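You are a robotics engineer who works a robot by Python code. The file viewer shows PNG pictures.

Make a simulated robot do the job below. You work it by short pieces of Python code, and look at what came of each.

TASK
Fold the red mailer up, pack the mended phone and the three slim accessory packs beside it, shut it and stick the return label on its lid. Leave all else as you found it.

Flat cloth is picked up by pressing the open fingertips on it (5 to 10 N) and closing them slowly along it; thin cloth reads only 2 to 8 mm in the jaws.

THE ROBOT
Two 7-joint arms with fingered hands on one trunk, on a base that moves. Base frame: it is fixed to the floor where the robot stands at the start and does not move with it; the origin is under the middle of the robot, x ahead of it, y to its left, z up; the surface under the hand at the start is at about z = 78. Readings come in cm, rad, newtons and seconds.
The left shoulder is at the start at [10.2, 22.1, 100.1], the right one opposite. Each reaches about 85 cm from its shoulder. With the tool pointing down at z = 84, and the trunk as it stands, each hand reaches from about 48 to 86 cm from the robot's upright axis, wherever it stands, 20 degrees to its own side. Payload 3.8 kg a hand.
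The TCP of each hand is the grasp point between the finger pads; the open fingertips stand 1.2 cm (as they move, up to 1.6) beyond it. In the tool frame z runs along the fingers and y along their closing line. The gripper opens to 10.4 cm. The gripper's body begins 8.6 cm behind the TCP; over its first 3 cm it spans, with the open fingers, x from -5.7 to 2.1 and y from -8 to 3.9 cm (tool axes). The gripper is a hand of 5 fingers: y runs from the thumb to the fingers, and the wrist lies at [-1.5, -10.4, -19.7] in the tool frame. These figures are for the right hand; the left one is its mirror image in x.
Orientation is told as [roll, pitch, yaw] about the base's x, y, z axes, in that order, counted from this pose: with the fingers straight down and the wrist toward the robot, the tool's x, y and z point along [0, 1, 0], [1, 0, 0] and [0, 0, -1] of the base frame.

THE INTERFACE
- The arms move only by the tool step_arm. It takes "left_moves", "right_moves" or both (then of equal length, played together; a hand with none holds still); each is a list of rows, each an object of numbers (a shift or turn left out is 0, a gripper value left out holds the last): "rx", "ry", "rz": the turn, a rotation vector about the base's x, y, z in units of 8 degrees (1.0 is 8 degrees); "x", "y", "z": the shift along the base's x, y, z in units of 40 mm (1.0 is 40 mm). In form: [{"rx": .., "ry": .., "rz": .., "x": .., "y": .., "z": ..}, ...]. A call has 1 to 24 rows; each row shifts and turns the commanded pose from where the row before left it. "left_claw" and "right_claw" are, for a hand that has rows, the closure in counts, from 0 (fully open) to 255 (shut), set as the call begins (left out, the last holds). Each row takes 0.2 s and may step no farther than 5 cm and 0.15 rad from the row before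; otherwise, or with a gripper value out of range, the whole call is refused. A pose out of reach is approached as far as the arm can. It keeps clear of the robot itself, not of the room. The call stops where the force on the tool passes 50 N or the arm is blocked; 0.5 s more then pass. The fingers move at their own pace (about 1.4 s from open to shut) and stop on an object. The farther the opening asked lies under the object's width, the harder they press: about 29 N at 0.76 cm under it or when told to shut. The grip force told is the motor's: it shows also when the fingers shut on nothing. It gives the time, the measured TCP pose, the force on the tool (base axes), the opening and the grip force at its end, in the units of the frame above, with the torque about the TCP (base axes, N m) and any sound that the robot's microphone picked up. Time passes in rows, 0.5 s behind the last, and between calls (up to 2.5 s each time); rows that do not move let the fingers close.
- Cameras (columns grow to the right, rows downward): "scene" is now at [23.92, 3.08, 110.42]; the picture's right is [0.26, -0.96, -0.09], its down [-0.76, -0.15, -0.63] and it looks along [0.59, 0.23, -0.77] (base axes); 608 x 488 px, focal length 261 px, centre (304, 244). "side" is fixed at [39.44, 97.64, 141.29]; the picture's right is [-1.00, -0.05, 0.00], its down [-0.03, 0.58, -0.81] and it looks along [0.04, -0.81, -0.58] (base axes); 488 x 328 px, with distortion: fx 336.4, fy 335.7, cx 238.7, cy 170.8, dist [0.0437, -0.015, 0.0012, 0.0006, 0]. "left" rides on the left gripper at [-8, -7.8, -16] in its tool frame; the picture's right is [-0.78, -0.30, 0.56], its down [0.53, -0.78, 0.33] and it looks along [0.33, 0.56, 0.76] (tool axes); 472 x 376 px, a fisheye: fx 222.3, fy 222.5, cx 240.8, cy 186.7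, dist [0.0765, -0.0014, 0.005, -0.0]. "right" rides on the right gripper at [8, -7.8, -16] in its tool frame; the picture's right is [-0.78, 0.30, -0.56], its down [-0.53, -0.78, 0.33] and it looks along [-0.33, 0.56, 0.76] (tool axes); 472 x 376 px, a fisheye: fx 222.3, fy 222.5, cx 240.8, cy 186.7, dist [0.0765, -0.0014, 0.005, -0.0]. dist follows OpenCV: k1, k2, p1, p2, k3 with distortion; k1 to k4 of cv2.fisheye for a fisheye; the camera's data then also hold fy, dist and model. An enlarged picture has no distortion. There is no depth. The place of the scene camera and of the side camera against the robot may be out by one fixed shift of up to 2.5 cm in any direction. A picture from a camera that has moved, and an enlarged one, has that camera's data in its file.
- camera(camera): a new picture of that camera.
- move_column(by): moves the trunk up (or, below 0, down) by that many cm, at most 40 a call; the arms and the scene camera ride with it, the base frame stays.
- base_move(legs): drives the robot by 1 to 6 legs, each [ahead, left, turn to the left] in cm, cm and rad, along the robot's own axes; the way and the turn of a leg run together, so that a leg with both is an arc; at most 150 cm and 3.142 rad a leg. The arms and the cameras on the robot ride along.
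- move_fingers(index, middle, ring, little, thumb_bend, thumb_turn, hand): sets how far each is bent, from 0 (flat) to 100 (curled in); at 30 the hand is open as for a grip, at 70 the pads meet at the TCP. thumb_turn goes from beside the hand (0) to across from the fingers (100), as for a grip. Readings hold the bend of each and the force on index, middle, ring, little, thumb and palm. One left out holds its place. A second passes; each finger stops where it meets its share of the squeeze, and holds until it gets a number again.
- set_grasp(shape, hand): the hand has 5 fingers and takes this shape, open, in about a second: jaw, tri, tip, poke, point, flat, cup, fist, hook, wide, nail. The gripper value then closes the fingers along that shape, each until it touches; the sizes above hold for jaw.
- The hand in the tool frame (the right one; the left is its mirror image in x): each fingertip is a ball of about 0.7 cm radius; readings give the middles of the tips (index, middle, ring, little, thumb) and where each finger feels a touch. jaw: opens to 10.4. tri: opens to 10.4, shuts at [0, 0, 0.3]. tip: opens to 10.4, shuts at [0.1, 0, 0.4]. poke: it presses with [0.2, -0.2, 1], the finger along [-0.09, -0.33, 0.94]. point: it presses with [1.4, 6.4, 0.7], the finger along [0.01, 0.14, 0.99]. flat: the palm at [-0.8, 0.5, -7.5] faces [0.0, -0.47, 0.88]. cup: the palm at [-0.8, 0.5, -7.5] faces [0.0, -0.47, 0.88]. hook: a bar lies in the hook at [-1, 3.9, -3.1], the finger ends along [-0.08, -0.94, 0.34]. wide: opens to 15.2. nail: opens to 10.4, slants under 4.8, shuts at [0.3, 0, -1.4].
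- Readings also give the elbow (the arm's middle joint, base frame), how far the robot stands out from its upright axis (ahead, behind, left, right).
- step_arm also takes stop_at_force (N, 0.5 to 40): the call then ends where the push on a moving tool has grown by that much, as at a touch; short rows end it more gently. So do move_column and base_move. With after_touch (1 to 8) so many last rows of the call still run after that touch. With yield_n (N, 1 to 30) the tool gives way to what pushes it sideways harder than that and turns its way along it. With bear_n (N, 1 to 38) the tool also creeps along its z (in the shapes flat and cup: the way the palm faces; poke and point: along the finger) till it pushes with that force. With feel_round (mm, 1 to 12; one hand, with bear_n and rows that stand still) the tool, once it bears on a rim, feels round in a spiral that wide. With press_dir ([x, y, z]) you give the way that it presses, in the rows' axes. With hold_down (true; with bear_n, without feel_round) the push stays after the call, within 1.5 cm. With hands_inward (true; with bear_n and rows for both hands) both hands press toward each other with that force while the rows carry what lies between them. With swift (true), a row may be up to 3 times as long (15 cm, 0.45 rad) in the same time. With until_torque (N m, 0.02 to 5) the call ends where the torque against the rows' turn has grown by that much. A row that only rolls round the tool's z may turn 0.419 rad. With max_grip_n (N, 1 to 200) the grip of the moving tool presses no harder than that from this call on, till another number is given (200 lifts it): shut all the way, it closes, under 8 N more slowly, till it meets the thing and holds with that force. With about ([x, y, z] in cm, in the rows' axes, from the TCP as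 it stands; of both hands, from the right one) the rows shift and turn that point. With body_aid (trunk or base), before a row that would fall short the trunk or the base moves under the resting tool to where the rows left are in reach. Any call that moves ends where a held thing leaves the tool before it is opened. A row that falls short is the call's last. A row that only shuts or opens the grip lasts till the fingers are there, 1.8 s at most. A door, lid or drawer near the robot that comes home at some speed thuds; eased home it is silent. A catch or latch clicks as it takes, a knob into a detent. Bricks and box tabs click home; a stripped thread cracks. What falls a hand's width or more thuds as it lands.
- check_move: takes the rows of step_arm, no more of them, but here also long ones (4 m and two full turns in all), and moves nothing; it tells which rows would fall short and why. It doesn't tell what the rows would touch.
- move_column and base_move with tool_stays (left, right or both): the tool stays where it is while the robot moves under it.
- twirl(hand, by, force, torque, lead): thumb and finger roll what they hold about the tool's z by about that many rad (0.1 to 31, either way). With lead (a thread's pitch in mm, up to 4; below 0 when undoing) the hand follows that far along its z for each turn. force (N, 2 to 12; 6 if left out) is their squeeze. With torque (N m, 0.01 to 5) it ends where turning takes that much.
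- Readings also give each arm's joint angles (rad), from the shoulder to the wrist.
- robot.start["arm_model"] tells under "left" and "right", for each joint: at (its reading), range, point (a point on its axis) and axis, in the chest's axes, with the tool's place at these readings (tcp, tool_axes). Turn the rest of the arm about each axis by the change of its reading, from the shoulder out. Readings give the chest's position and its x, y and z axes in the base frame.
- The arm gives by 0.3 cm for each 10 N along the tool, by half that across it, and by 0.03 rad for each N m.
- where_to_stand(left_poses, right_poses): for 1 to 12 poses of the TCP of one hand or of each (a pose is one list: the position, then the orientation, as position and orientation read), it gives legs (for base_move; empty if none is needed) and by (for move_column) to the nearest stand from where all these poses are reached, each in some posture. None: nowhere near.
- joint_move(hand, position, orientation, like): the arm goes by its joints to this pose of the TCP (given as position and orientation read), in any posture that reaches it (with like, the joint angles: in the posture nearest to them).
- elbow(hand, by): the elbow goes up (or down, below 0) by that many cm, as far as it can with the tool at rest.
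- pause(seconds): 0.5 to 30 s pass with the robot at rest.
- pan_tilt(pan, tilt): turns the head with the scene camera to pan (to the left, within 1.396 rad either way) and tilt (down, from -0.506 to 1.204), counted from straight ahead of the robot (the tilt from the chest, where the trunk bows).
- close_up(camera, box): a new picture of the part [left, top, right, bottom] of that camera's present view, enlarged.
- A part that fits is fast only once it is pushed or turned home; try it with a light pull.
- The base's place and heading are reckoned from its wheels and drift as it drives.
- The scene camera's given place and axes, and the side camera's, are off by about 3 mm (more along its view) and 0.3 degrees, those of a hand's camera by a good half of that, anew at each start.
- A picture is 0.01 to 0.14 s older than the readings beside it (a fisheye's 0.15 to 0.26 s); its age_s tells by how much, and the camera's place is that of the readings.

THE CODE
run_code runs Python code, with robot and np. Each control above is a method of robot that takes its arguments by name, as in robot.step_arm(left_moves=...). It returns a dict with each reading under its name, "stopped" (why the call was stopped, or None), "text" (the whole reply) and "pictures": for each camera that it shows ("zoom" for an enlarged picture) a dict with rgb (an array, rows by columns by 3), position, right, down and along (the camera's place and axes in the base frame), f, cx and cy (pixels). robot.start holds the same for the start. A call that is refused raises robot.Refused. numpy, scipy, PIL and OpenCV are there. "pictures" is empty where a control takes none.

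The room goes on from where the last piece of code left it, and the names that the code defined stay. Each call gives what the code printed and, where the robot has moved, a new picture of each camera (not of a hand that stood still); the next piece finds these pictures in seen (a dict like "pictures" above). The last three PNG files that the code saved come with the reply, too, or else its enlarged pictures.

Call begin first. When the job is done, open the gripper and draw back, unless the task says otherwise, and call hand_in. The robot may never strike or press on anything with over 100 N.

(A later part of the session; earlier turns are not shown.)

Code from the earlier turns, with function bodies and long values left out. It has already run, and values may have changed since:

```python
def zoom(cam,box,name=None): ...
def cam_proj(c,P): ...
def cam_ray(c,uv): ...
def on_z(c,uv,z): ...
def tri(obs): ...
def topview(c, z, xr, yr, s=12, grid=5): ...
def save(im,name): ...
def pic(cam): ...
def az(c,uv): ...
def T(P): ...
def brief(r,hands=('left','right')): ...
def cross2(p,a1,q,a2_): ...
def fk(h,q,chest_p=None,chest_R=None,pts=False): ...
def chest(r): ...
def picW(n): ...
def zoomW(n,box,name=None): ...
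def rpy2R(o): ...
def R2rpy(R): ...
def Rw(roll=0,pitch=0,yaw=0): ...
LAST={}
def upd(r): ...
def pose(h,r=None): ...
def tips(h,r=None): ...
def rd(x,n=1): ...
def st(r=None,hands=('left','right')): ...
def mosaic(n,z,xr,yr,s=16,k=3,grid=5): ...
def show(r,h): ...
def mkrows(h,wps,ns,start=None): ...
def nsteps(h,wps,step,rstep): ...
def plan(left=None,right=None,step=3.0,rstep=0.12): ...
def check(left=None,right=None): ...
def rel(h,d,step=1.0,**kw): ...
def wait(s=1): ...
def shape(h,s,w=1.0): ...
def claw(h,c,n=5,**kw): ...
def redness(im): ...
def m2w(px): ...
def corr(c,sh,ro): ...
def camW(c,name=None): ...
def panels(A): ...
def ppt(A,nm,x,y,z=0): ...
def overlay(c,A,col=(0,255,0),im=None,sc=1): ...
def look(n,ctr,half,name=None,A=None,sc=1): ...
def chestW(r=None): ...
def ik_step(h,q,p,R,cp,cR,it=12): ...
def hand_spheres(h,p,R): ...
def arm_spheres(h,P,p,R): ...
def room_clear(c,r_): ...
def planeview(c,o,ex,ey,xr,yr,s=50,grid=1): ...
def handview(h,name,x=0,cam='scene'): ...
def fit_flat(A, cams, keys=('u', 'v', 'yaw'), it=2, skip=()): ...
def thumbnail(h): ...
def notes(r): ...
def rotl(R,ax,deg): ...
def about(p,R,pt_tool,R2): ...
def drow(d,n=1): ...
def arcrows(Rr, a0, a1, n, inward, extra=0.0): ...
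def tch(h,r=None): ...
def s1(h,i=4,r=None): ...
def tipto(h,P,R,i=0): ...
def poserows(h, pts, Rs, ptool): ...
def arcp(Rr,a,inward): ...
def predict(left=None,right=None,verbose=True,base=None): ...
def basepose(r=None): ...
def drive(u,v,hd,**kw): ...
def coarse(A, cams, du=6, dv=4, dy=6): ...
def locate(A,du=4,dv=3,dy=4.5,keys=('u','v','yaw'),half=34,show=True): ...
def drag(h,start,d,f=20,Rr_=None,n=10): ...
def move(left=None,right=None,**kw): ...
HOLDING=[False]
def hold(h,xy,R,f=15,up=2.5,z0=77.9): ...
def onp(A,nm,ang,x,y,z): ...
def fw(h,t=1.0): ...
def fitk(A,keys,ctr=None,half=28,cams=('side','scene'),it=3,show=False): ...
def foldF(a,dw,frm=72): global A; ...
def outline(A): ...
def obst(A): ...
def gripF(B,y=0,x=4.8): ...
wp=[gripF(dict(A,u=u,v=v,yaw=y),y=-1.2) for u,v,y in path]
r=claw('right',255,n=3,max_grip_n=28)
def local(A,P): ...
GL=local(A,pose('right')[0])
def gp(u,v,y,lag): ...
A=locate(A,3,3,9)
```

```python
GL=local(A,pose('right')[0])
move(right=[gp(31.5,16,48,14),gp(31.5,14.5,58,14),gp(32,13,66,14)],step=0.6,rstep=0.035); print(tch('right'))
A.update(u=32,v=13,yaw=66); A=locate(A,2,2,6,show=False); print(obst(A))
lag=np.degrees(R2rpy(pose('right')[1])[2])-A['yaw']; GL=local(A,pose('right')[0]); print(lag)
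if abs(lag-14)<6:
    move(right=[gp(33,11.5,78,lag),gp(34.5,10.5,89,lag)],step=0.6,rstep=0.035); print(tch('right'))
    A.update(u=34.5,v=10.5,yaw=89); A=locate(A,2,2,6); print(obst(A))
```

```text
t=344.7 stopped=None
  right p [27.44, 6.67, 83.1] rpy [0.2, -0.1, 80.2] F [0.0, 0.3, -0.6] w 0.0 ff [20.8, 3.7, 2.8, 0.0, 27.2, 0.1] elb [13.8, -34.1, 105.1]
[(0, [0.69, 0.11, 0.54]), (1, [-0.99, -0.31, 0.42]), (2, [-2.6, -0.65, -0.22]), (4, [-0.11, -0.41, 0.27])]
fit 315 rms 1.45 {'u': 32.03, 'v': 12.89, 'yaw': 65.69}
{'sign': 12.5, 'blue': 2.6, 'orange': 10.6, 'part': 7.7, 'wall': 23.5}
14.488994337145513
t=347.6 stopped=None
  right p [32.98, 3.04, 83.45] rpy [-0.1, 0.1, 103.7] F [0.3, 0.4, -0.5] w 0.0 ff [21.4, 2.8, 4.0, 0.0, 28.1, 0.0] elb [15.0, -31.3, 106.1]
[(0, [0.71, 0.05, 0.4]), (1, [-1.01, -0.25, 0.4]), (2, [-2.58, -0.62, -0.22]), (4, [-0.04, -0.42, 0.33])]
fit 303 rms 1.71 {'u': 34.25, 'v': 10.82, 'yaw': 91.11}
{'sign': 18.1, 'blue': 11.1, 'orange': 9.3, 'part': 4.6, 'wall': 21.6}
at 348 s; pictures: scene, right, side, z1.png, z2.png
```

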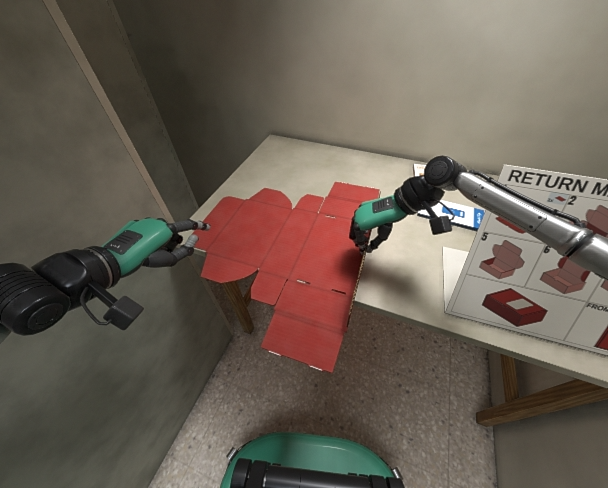

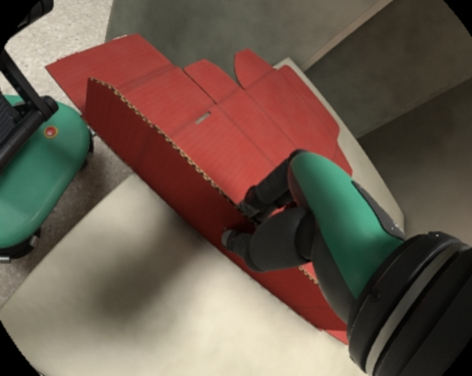

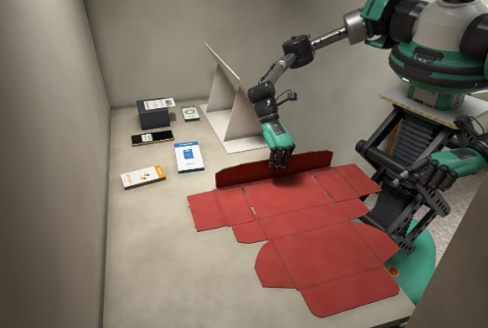

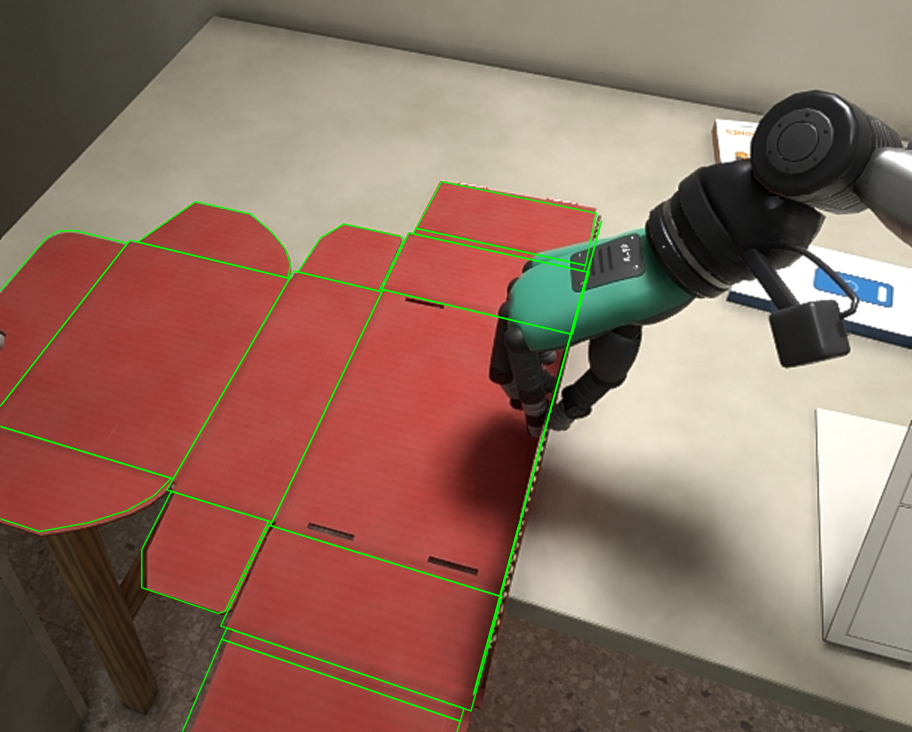

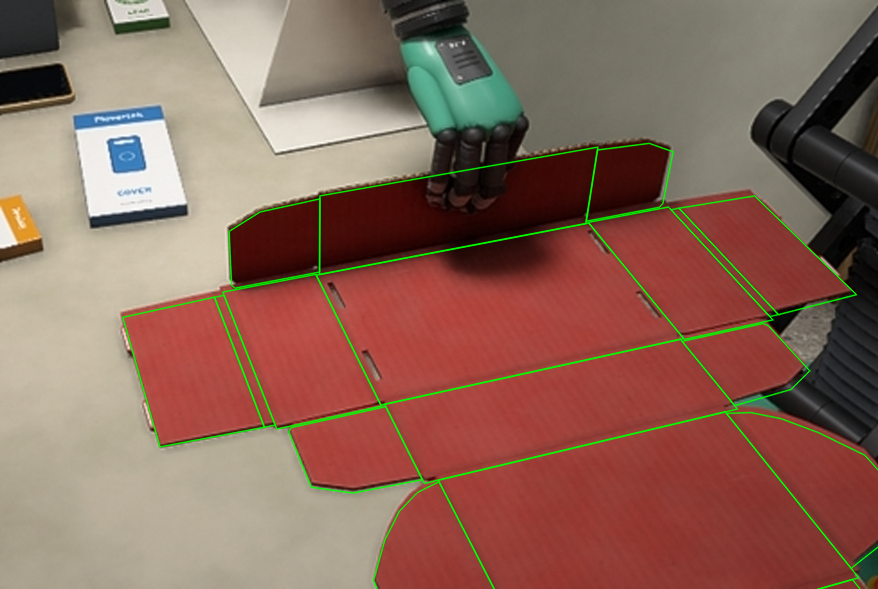

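```python
rel('right',[0,0,-0.4],quiet=True); HOLDING[0]=False
claw('right',100,n=5,max_grip_n=200); rel('right',[0,0,9],step=2.5)
A['F']=92; A=locate(A,0,keys=('u','v','yaw','F'),show=False)
shape('right','tip',1.5); print(LAST['right_fingertips'])
c=ppt(A,'base',-1.0,0); print(c)
move(right=([c[0],c[1],92],Rw(yaw=55)))
hold('right',c[:2],Rw(yaw=55),25,up=0,z0=79.8); print(rd(tips('right')))
Pp=lambda a,xl,yl: (lambda B: ppt(B,'D',xl,yl,-0.9))(dict(A,B=a))
print(rd(Pp(-10,4.5,13.8)),rd(Pp(10,4.5,13.8)))
predict(left=[tipto('left',[10,31,80],Rw(pitch=-58)),tipto('left',[14,31,75.5],Rw(pitch=-58)),tipto('left',[20.3,31,75.5],Rw(pitch=-58))])
```

```text
t=352.0 stopped=None
  right p [32.9, 3.07, 91.81] rpy [-0.1, 0.1, 103.6] F [-0.7, -0.8, 0.2] w 6.36 ff [0.0, 0.0, 0.1, 0.0, 0.0, 0.0] elb [16.0, -32.1, 109.0]
fit 393 rms 1.35 {'u': 34.23, 'v': 10.78, 'yaw': 92.17, 'F': 91.13}
[[-0.01, 5.77, 0.17], [-0.92, -0.36, -4.73], [-2.42, -0.7, -5.53], [-3.68, -0.93, -6.19], [-0.03, -5.83, 0.28]]
[34.26786459  9.78071712 78.25      ]
t=356.5 stopped=None
  right p [34.35, 9.82, 91.88] rpy [-0.1, -0.2, 54.7] F [-1.0, -0.5, 0.0] w 10.36 ff [0.0, 0.1, 0.1, 0.0, 0.0, 0.0] elb [16.5, -30.0, 109.6]
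t=361.3 stopped=None
  right p [34.48, 10.01, 78.89] rpy [-0.0, -0.3, 55.1] F [-1.4, -2.4, 24.7] w 10.29 ff [11.1, 0.0, 0.0, 0.0, 13.8, 0.0] elb [14.9, -28.4, 104.8]
    [(0, [-0.01, 5.73, 0.69]), (4, [-0.1, -6.2, 0.66])]
[[37.8, 14.7, 78.8], [35.0, 9.2, 83.6], [36.0, 8.0, 84.4], [36.9, 7.1, 85.1], [31.0, 4.9, 78.7]]
[19.7, 30.0, 75.2] [19.7, 30.3, 79.5]
 pred left err 0.001 q [-0.17, 0.52, -0.31, 1.39, 0.35, 0.67, 0.09] elb [-31.1, 30.8, 91.9] {'part': 10.0, 'table': 9.7}
 pred arm-arm 24.1
at 361 s; pictures: scene, right, side, 453_zoom.png, 455_zoom.png
```

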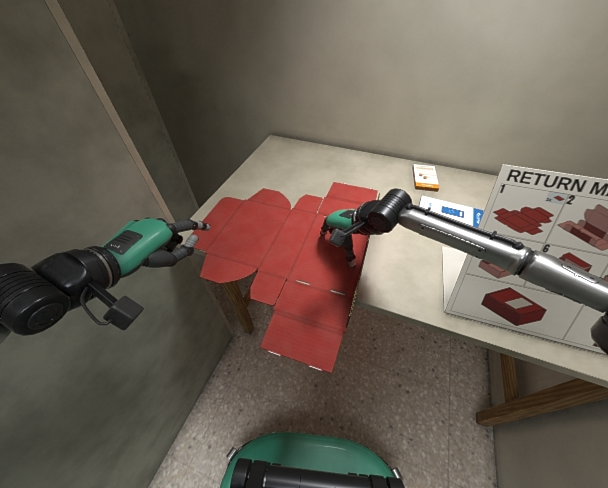

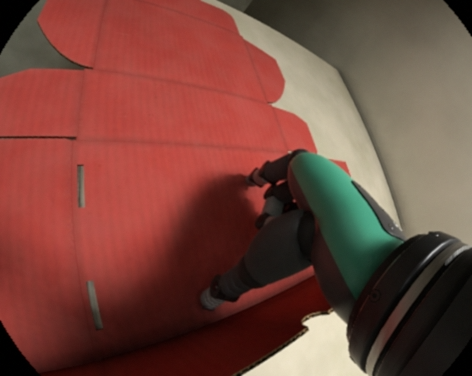

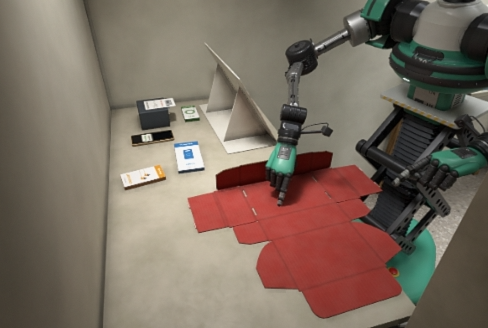

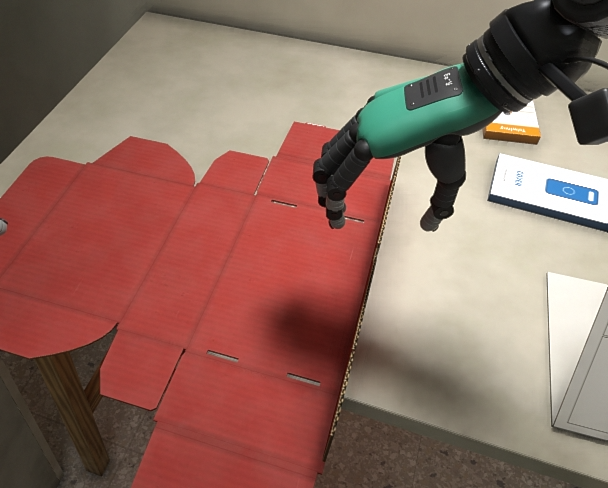

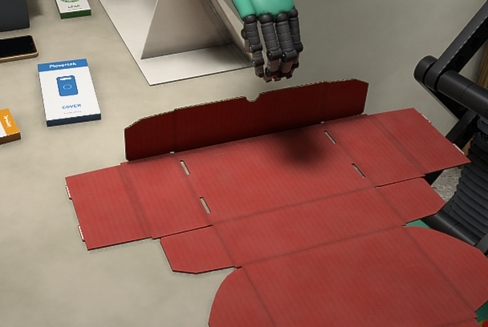

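```python
move(left=[tipto('left',[10,31,84],Rw(pitch=-45)),tipto('left',[12,31,75.5],Rw(pitch=-58))]); 
move(left=tipto('left',[20.2,30.3,75.5],Rw(pitch=-58)),step=1,quiet=True); s1('left',0)
def bpt(a,x,y): return ppt(dict(A,B=a),'B',x,y,-0.9)
W1=[tipto('left',bpt(a,x,y),Rw(pitch=pt,yaw=yw)) for a,x,y,pt,yw in ((-5,12,13.3,-58,0),(5,12,13.3,-58,0),(12,11.5,12,-58,-2),(18,11,10,-58,-5))]
move(left=W1,step=0.6,rstep=0.05,quiet=True); s1('left',0)
W2=[tipto('left',bpt(a,x,y),Rw(pitch=pt,yaw=yw)) for a,x,y,pt,yw in ((26,10,9.8,-58,-10),(35,8.5,9.8,-56,-15),(45,6.8,10,-54,-20))]
move(left=W2,step=0.6,rstep=0.05); s1('left',0)
B=fitk(dict(A,B=46,D=-4),('u','v','yaw','B','D'),half=34,ctr=[34,20,86],show=True)
```

```text
t=363.6 stopped=None
  left p [8.89, 32.18, 69.95] rpy [0.2, -58.0, 0.2] F [-1.1, 0.5, 0.0] w 0.0 ff [0.1, 0.1, 0.1, 0.1, 0.0, 0.0] elb [-36.7, 31.0, 94.3]
left tip [20.13, 30.51, 75.74] F [-0.6, 0.3, 0.8] ff [0.0, 0.0, 0.0, 0.1, 0.1, 0.1] [(0, [-1.31, 6.94, 0.52])] 
left tip [23.41, 28.78, 80.94] F [-1.4, 1.1, -2.0] ff [3.1, 0.0, 0.1, 0.0, 0.0, 0.1] [(0, [-1.68, 5.88, -4.23])] 
t=371.7 stopped=None
  left p [20.65, 26.28, 77.15] rpy [-0.3, -53.7, -19.5] F [-0.7, 4.1, -2.1] w 9.6 ff [4.4, 0.0, 0.0, 0.0, 0.0, 0.1] elb [-27.9, 38.3, 96.2]
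left tip [23.63, 23.77, 82.3] F [-0.7, 4.1, -2.1] ff [4.4, 0.0, 0.0, 0.0, 0.0, 0.1] [(0, [-1.8, 6.57, -1.72])] 
fit 282 rms 1.53 {'u': 34.24, 'v': 10.75, 'yaw': 92.33, 'B': 45.66, 'D': -1.2}
at 372 s; pictures: scene, right, left, side, z1.png, z2.png
```

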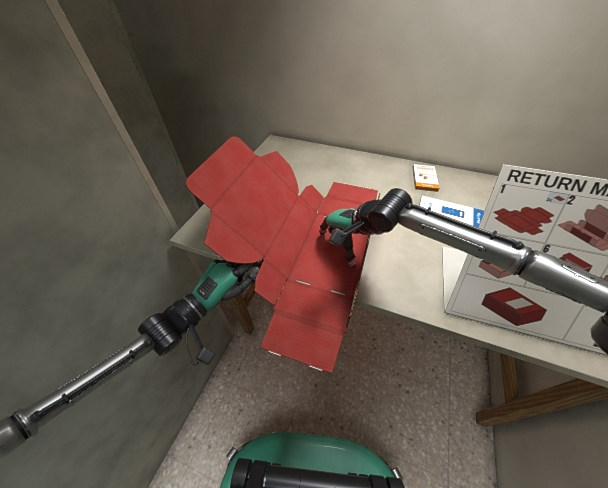

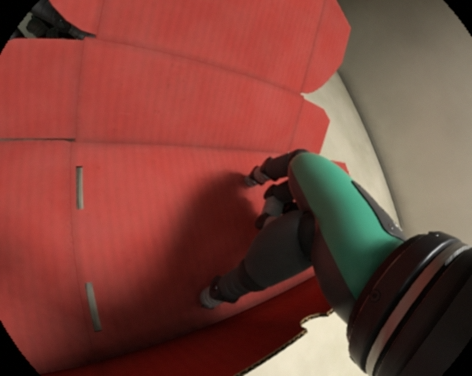

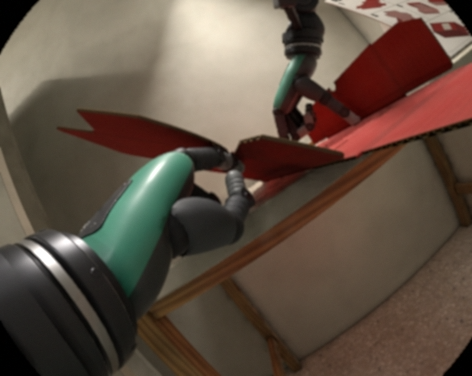

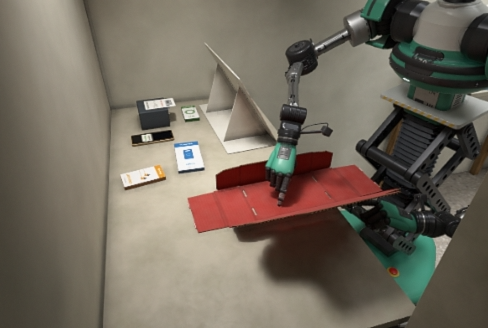

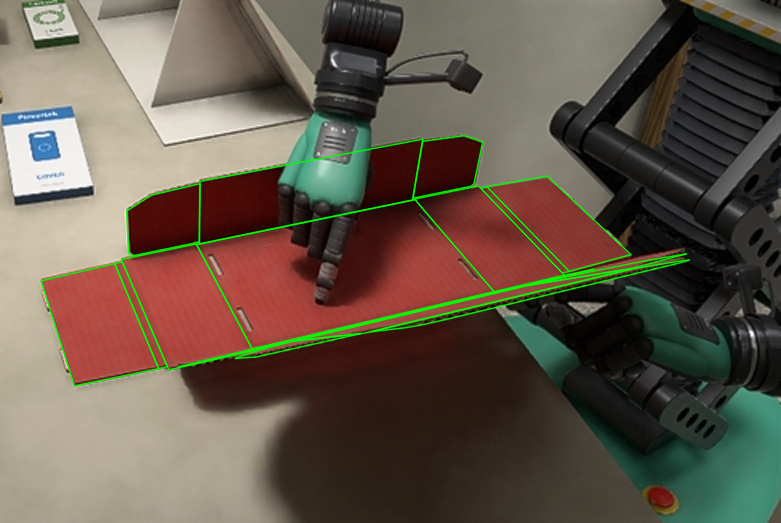

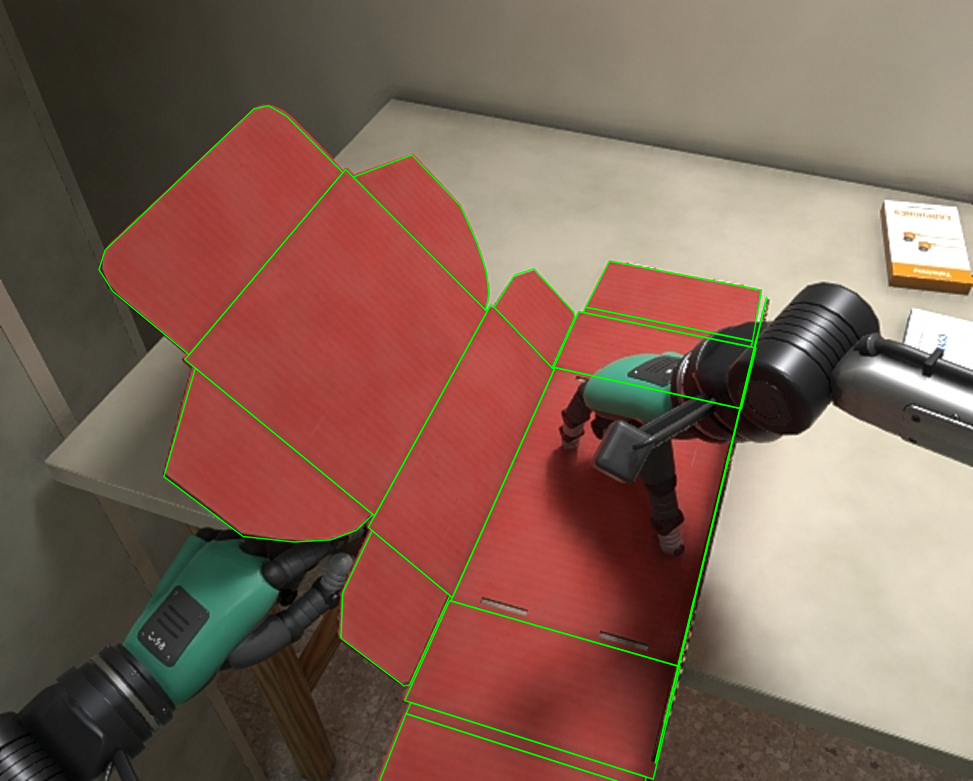

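```python
A.update(u=B['u'],v=B['v'],yaw=B['yaw'])
W3=[tipto('left',bpt(a,6.5,9.5),Rw(pitch=pt,yaw=-20)) for a,pt in ((55,-52),(65,-50),(75,-48),(85,-46),(95,-44))]
move(left=W3,step=0.6,rstep=0.05); s1('left',0); st(None,('right',))
B=fitk(dict(A,B=95,D=0),('u','v','yaw','B','D'),half=34,ctr=[34,16,90],show=True)
```

```text
t=376.6 stopped=None
  left p [20.93, 21.23, 80.46] rpy [0.7, -43.9, -20.5] F [-0.3, 3.9, -1.7] w 0.0 ff [3.2, 0.0, 0.0, 0.0, 0.0, 0.0] elb [-28.7, 38.2, 96.4]
left tip [24.81, 18.31, 84.95] F [-0.3, 3.9, -1.7] ff [3.2, 0.0, 0.0, 0.0, 0.0, 0.0] [(0, [-1.86, 7.07, 0.34])] 
t=376.6 stopped=None
  right p [34.5, 9.94, 78.98] rpy [-0.1, -0.5, 55.1] F [-0.9, -2.7, 24.8] w 9.54 ff [11.8, 0.0, 0.0, 0.0, 13.3, 0.0] elb [14.9, -28.4, 104.8]
fit 314 rms 1.87 {'u': 34.21, 'v': 10.74, 'yaw': 92.31, 'B': 100.0, 'D': -6.88}
at 377 s; pictures: scene, left, side, z1.png, z2.png
```

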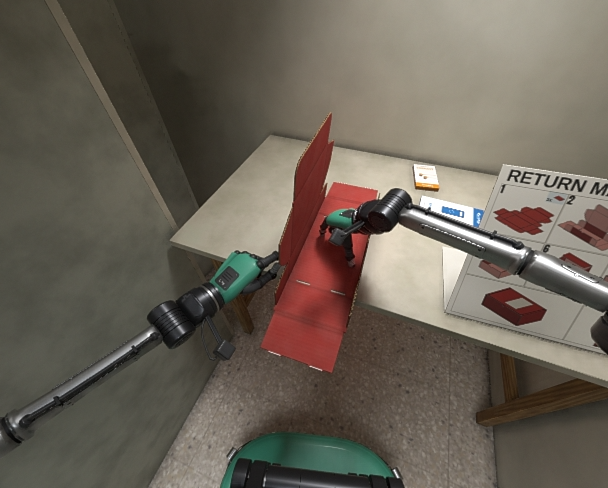

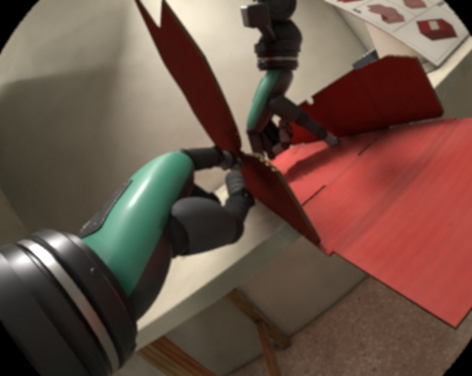

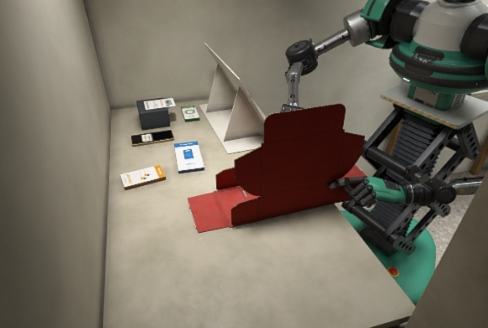

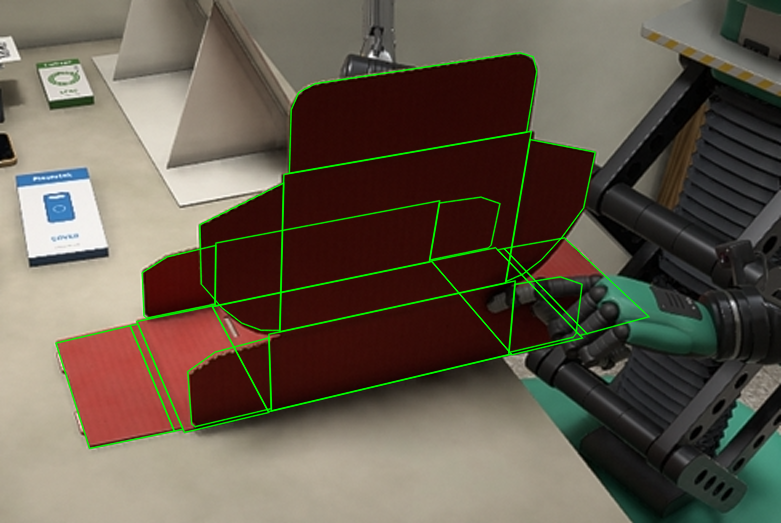

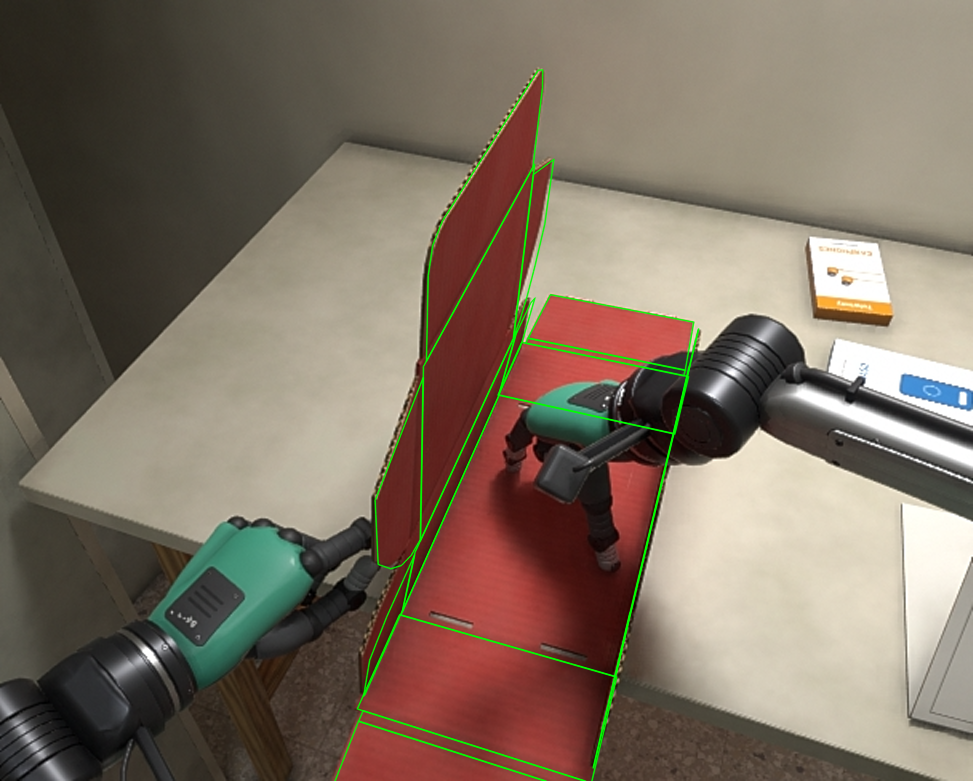

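```python
def foldB(a,dw,frm=70):
    global A
    move(left=[tipto('left',bpt(x,6.5,9.5),Rw(pitch=-42,yaw=-20)) for x in (a-6,a)],step=0.5,quiet=True); s1('left',0)
    for i in range(dw//10): wait(10); s1('left',0)
    B=fitk(dict(A,B=a,D=2),('B',),half=34,ctr=[34,16,90],cams=('scene','left','side'))
    move(left=[tipto('left',bpt(x,6.5,9.5),Rw(pitch=-42,yaw=-20)) for x in np.linspace(a-6,frm,6)],step=0.6,quiet=True); wait(2); s1('left',0)
    A=fitk(dict(A,B=a-21,D=0),('B',),half=34,ctr=[34,16,90],cams=('scene','left','side'),show=True)
foldB(108,30,60)
```

```text
left tip [24.43, 17.01, 84.53] F [0.9, 2.9, 2.0] ff [3.0, 0.1, 0.1, 0.0, 0.0, 0.0] [(0, [-1.75, 6.65, 0.57])] 
left tip [24.32, 16.93, 84.46] F [-0.8, 2.0, -0.4] ff [1.9, 0.1, 0.0, 0.0, 0.1, 0.0] [(0, [-1.92, 6.72, 0.49])] 
left tip [24.31, 16.92, 84.48] F [-0.7, 1.3, -0.3] ff [1.8, 0.0, 0.0, 0.0, 0.0, 0.0] [(0, [-1.85, 6.83, 0.62])] 
left tip [24.37, 16.97, 84.41] F [0.0, 1.6, 1.4] ff [1.7, 0.0, 0.0, 0.1, 0.0, 0.1] [(0, [-1.82, 6.79, 0.52])] 
fit 687 rms 1.79 {'B': 105.6}
left tip [24.26, 21.99, 83.58] F [0.1, 0.5, 0.2] ff [0.1, 0.0, 0.0, 0.1, 0.1, 0.0] [(0, [-1.82, 6.79, 0.52])] 
fit 474 rms 1.67 {'B': 81.83}
at 418 s; pictures: scene, right, left, side, z1.png, z2.png, z3.png
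```

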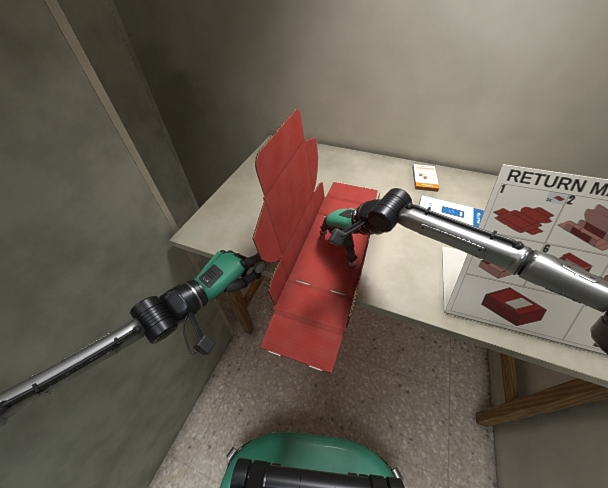

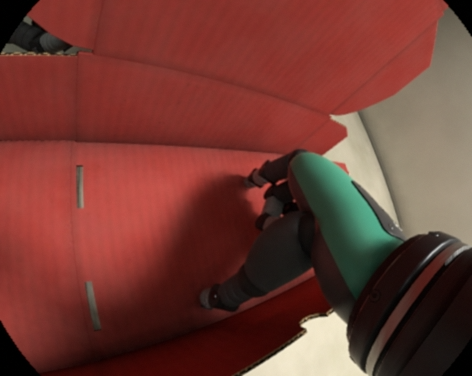

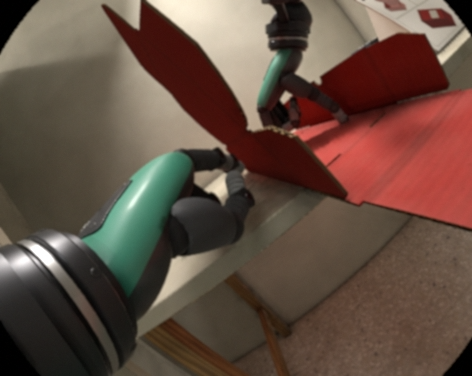

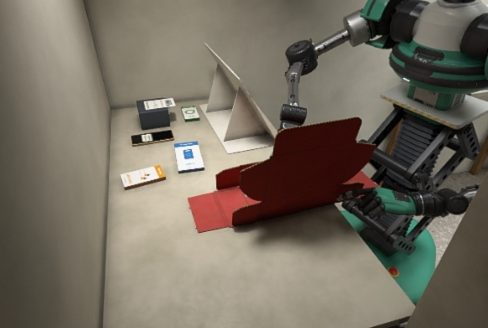

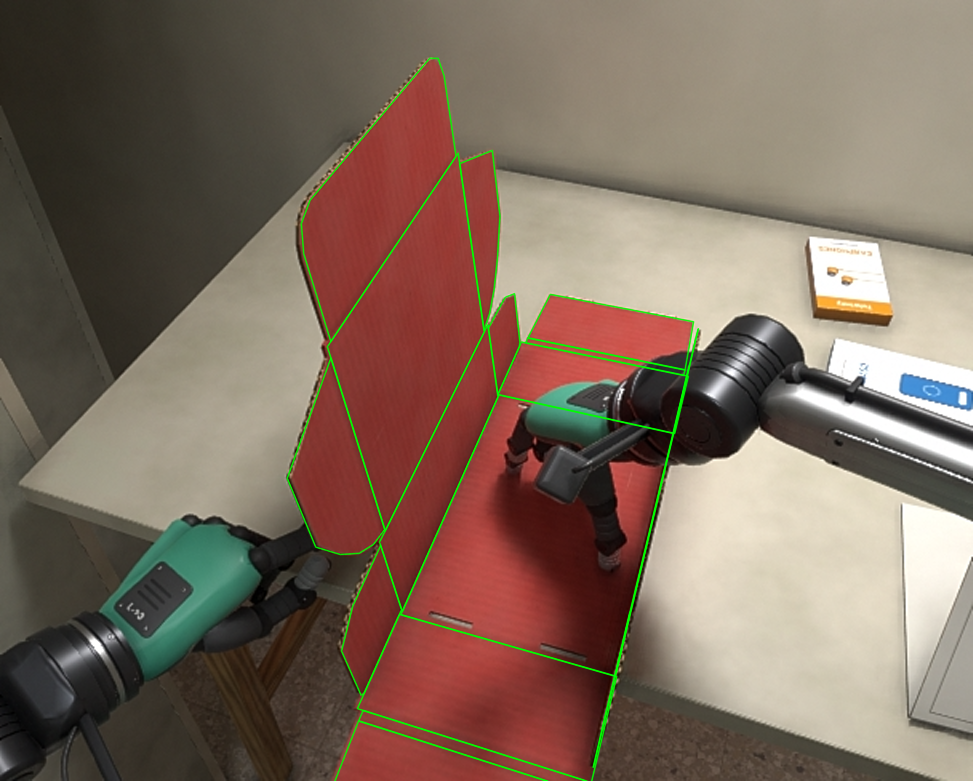

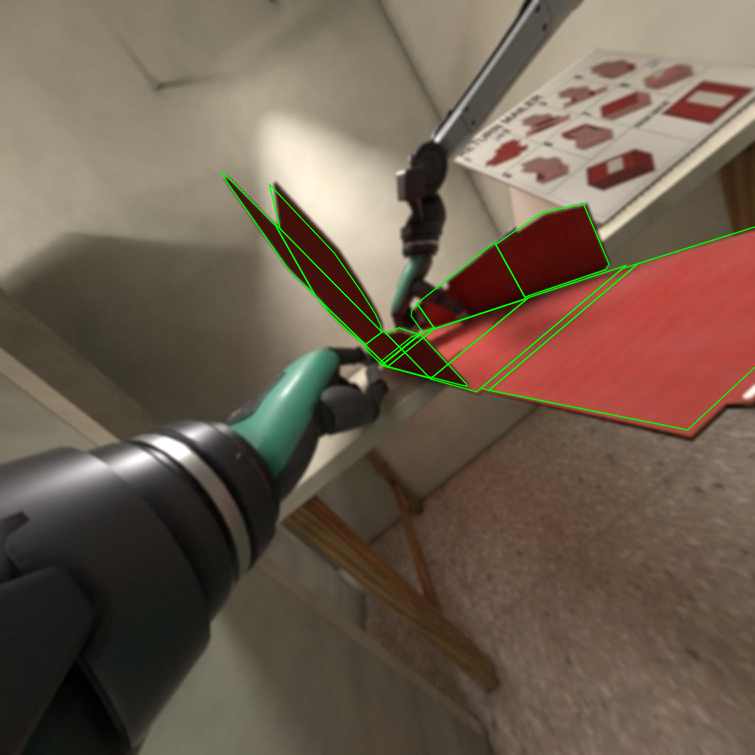

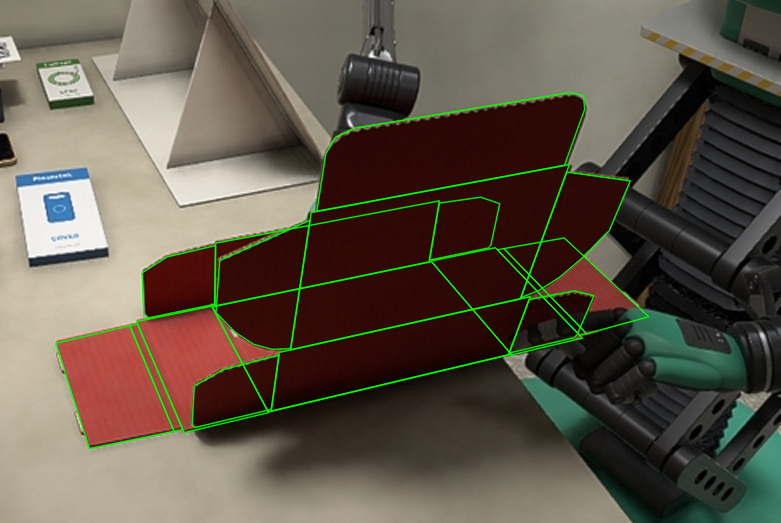

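```python
move(left=[tipto('left',bpt(x,6.5,9.5),Rw(pitch=-42,yaw=-20)) for x in (70,80,90,100)],step=0.7,quiet=True)
foldB(115,20,68); st()
```

```text
left tip [24.7, 16.08, 84.63] F [-0.5, 3.0, -0.2] ff [2.2, 0.1, 0.0, 0.1, 0.1, 0.0] [(0, [-1.75, 6.87, 0.55])] 
left tip [24.56, 16.06, 84.52] F [0.4, 1.4, 0.9] ff [1.3, 0.1, 0.0, 0.0, 0.0, 0.0] [(0, [-1.79, 6.69, 0.5])] 
left tip [24.53, 16.1, 84.48] F [0.4, 1.4, 1.2] ff [1.9, 0.0, 0.0, 0.1, 0.1, 0.1] [(0, [-1.95, 6.88, 0.57])] 
fit 683 rms 1.83 {'B': 112.88}
left tip [24.41, 21.39, 84.11] F [-0.4, 0.4, 0.5] ff [0.1, 0.0, 0.0, 0.0, 0.0, 0.0] [(0, [-1.95, 6.88, 0.57])] 
fit 478 rms 1.62 {'B': 89.73}
t=450.2 stopped=None
  left p [20.46, 24.26, 79.8] rpy [0.1, -42.2, -20.0] F [-0.4, 0.4, 0.5] w 0.02 ff [0.1, 0.0, 0.0, 0.0, 0.0, 0.0] elb [-28.8, 40.5, 98.4]
  right p [34.47, 9.93, 79.02] rpy [-0.1, -0.7, 55.4] F [1.1, -1.4, 24.8] w 8.85 ff [12.1, 0.1, 0.0, 0.1, 13.1, 0.0] elb [14.9, -28.4, 104.8]
at 451 s; pictures: scene, left, side, z1.png, z2.png, z3.png
```

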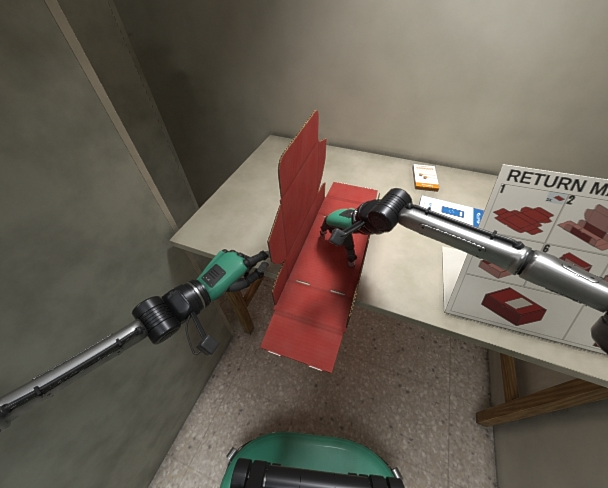

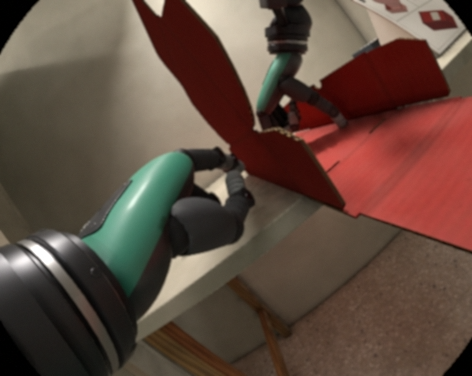

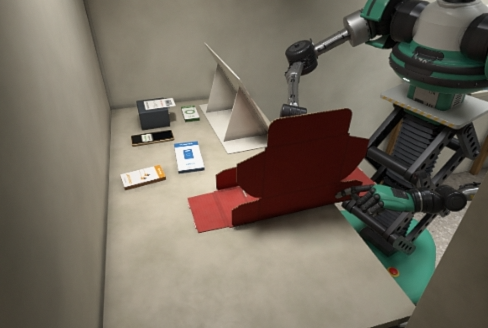

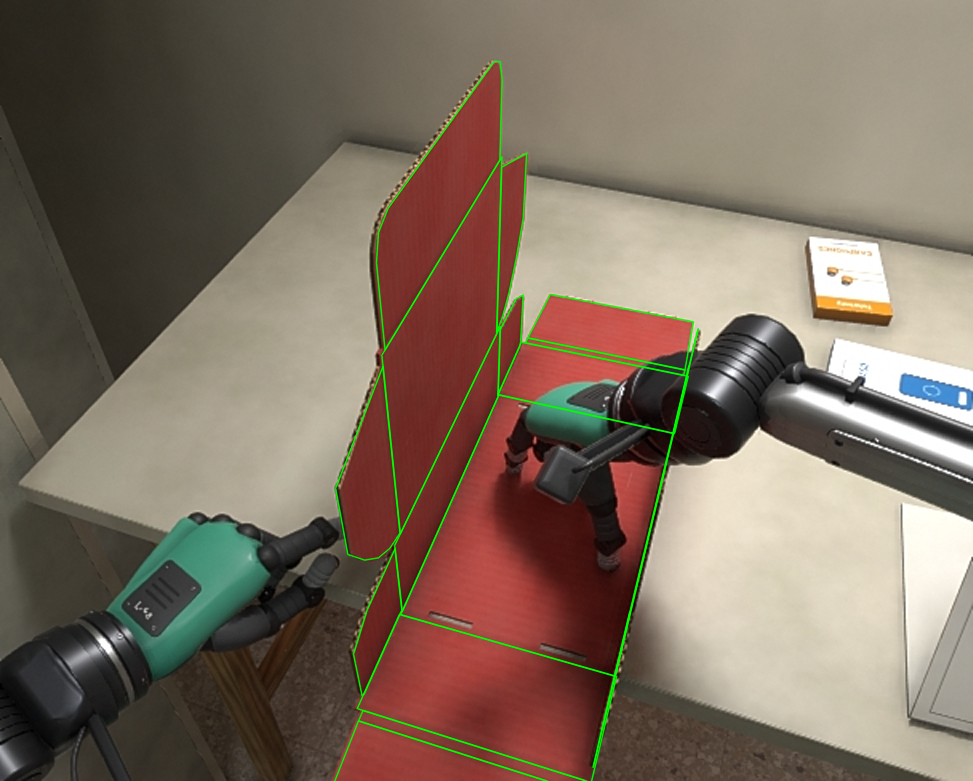

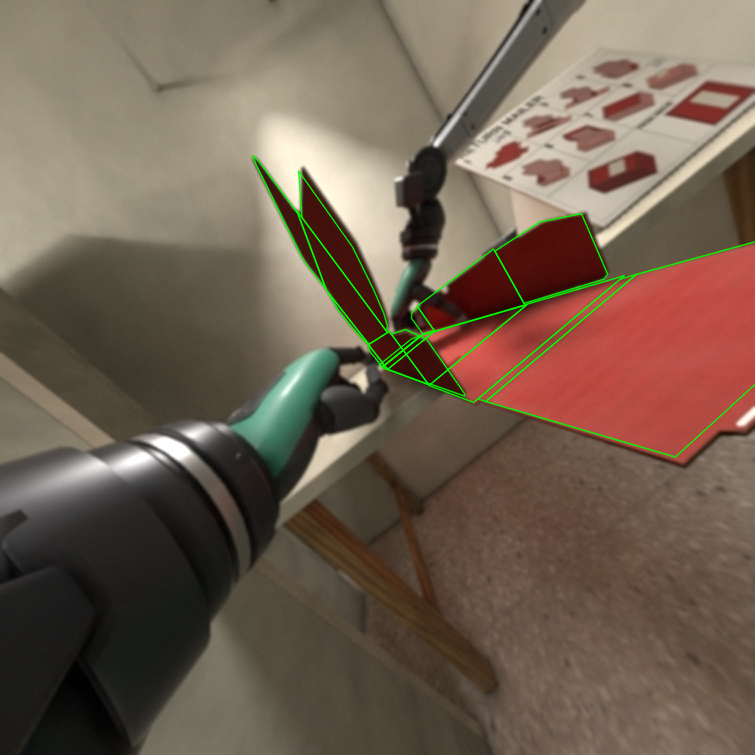

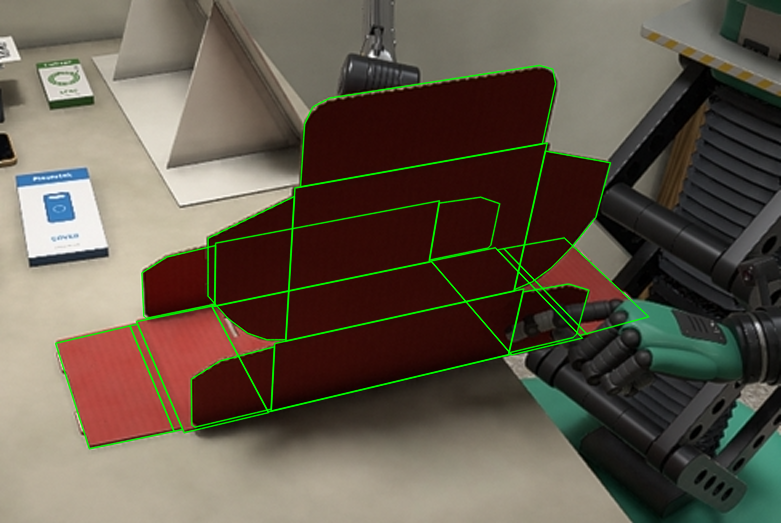

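```python
def earpt(nm,a,rad=5.6,hgt=3.4,off=-0.9):
    sg={'FR':1,'FL':-1,'BL':1,'BR':-1}[nm]
    return ppt(dict(A,**{nm:a}),nm,rad,-sg*hgt,off)
print(rd(earpt('BL',0)),rd(earpt('BL',110)),rd(earpt('FL',0)),rd(earpt('FL',110)))
Wp=[tipto('left',[17,23,83],Rw(pitch=-32,yaw=-12)),tipto('left',earpt('BL',-15),Rw(pitch=-30,yaw=-10))]
move(left=Wp,step=1.5,quiet=True); s1('left',0)
Wp=[tipto('left',earpt('BL',a),Rw(pitch=-30,yaw=np.interp(a,[0,40,90],[-10,0,20]))) for a in np.arange(0,111,10)]
predict(left=Wp)
move(left=Wp,step=0.6,rstep=0.05); s1('left',0); wait(20); s1('left',0)
B=dict(A,BL=110); look('scene',[24,12,82],14,'z1.png',B,1.5)
move(left=[tipto('left',earpt('BL',a),Rw(pitch=-30,yaw=20)) for a in (100,90,80,70,60)],step=0.7,quiet=True); s1('left',0)
B=dict(A,BL=87); look('scene',[24,12,82],14,'z2.png',B,1.5);
```

```text
[16.4, 18.7, 81.6] [23.3, 12.5, 81.7] [17.1, 1.4, 81.7] [23.5, 8.2, 81.5]
left tip [16.68, 19.95, 81.42] F [-1.0, 0.0, 0.2] ff [0.1, 0.0, 0.1, 0.1, 0.1, 0.1] [(0, [-1.95, 6.88, 0.57])] 
 pred left err 0.001 q [-0.54, -0.4, -0.37, 2.06, -1.0, -0.39, 0.51] elb [-33.0, 3.1, 94.6] {'table': 9.1}
 pred arm-arm 7.1
t=462.9 stopped=None
  left p [17.66, 11.84, 78.6] rpy [0.0, -30.1, 19.9] F [-1.2, 0.4, 0.1] w 9.59 ff [0.8, 0.0, 0.0, 0.1, 0.0, 0.0] elb [-29.4, 22.0, 89.0]
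left tip [23.17, 12.33, 81.7] F [-1.2, 0.4, 0.1] ff [0.8, 0.0, 0.0, 0.1, 0.0, 0.0] [(0, [-1.1, 6.92, 0.49])] 
left tip [23.28, 12.3, 81.71] F [-0.6, -0.2, 0.0] ff [0.5, 0.0, 0.0, 0.0, 0.1, 0.0] [(0, [-1.02, 7.09, 0.49])] 
left tip [18.73, 13.68, 81.56] F [0.8, -0.6, -0.1] ff [0.0, 0.0, 0.1, 0.1, 0.0, 0.1] [(0, [-1.02, 7.09, 0.49])]
at 486 s; pictures: scene, left, side, z1.png, z2.png
```

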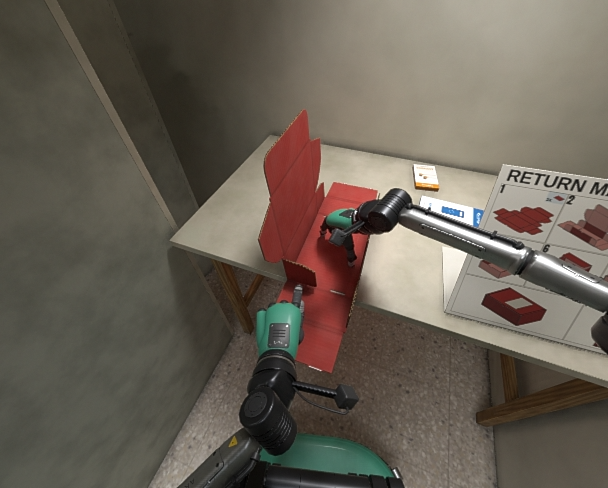

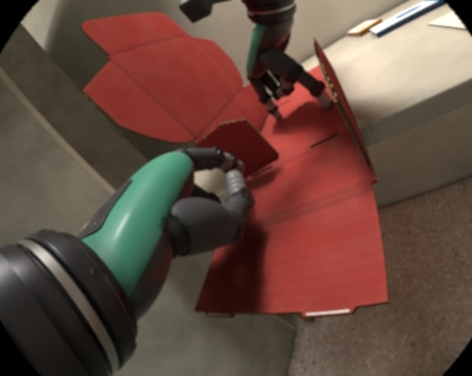

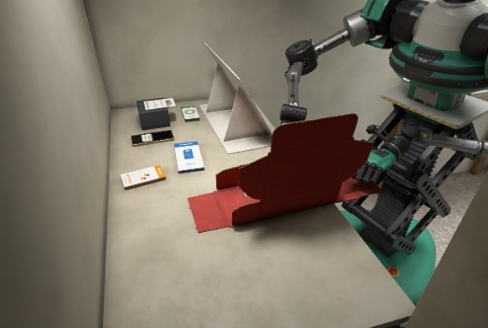

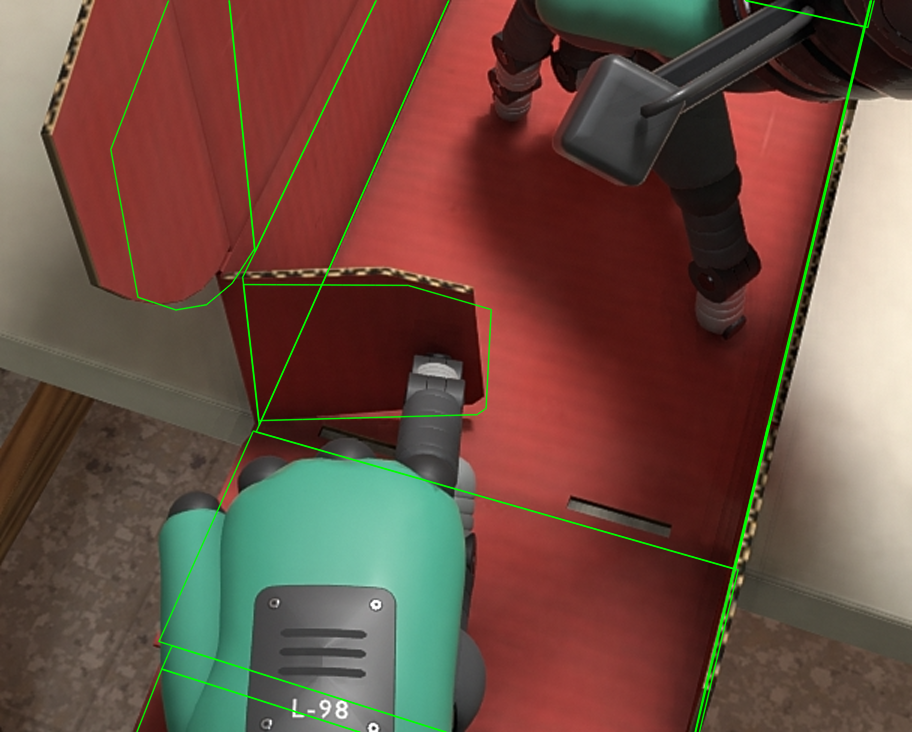

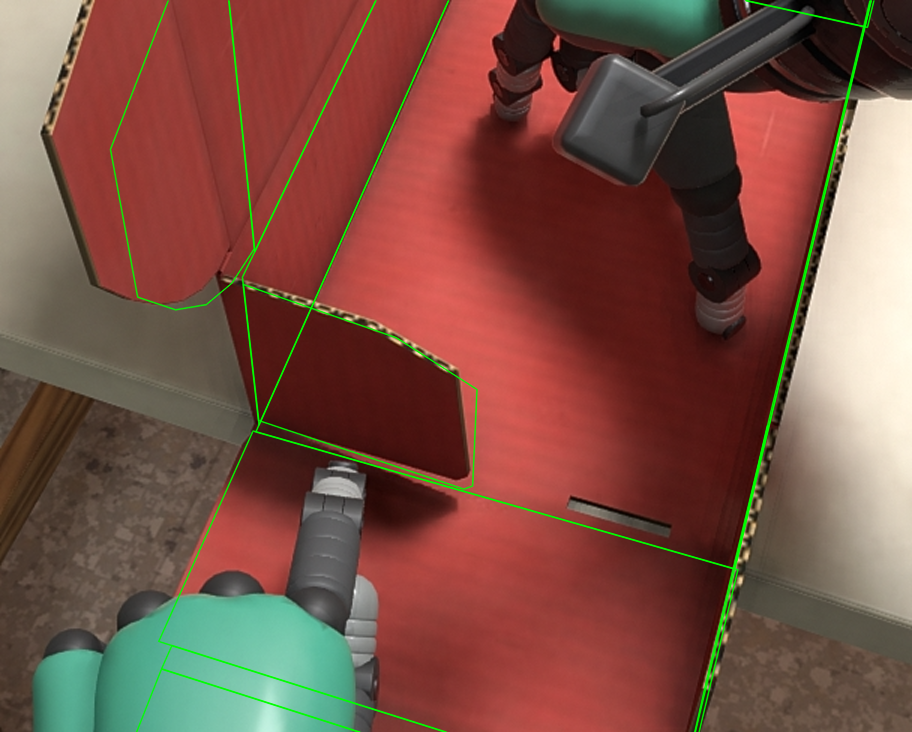

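```python
A['BL']=86
A=fitk(dict(A,B=86),('B','D','F','BL'),half=30,ctr=[30,14,88],cams=('scene','left','side'),show=True)
wait(20)
A=fitk(A,('B','D','F','BL'),half=30,ctr=[30,14,88],cams=('scene','left','side'),show=True)
```

```text
fit 383 rms 1.92 {'B': 86.69, 'D': -3.1, 'F': 90.99, 'BL': 84.83}
fit 403 rms 1.91 {'B': 86.69, 'D': -3.12, 'F': 90.97, 'BL': 84.69}
at 511 s; pictures: scene, side, z1.png, z2.png, z3.png
```

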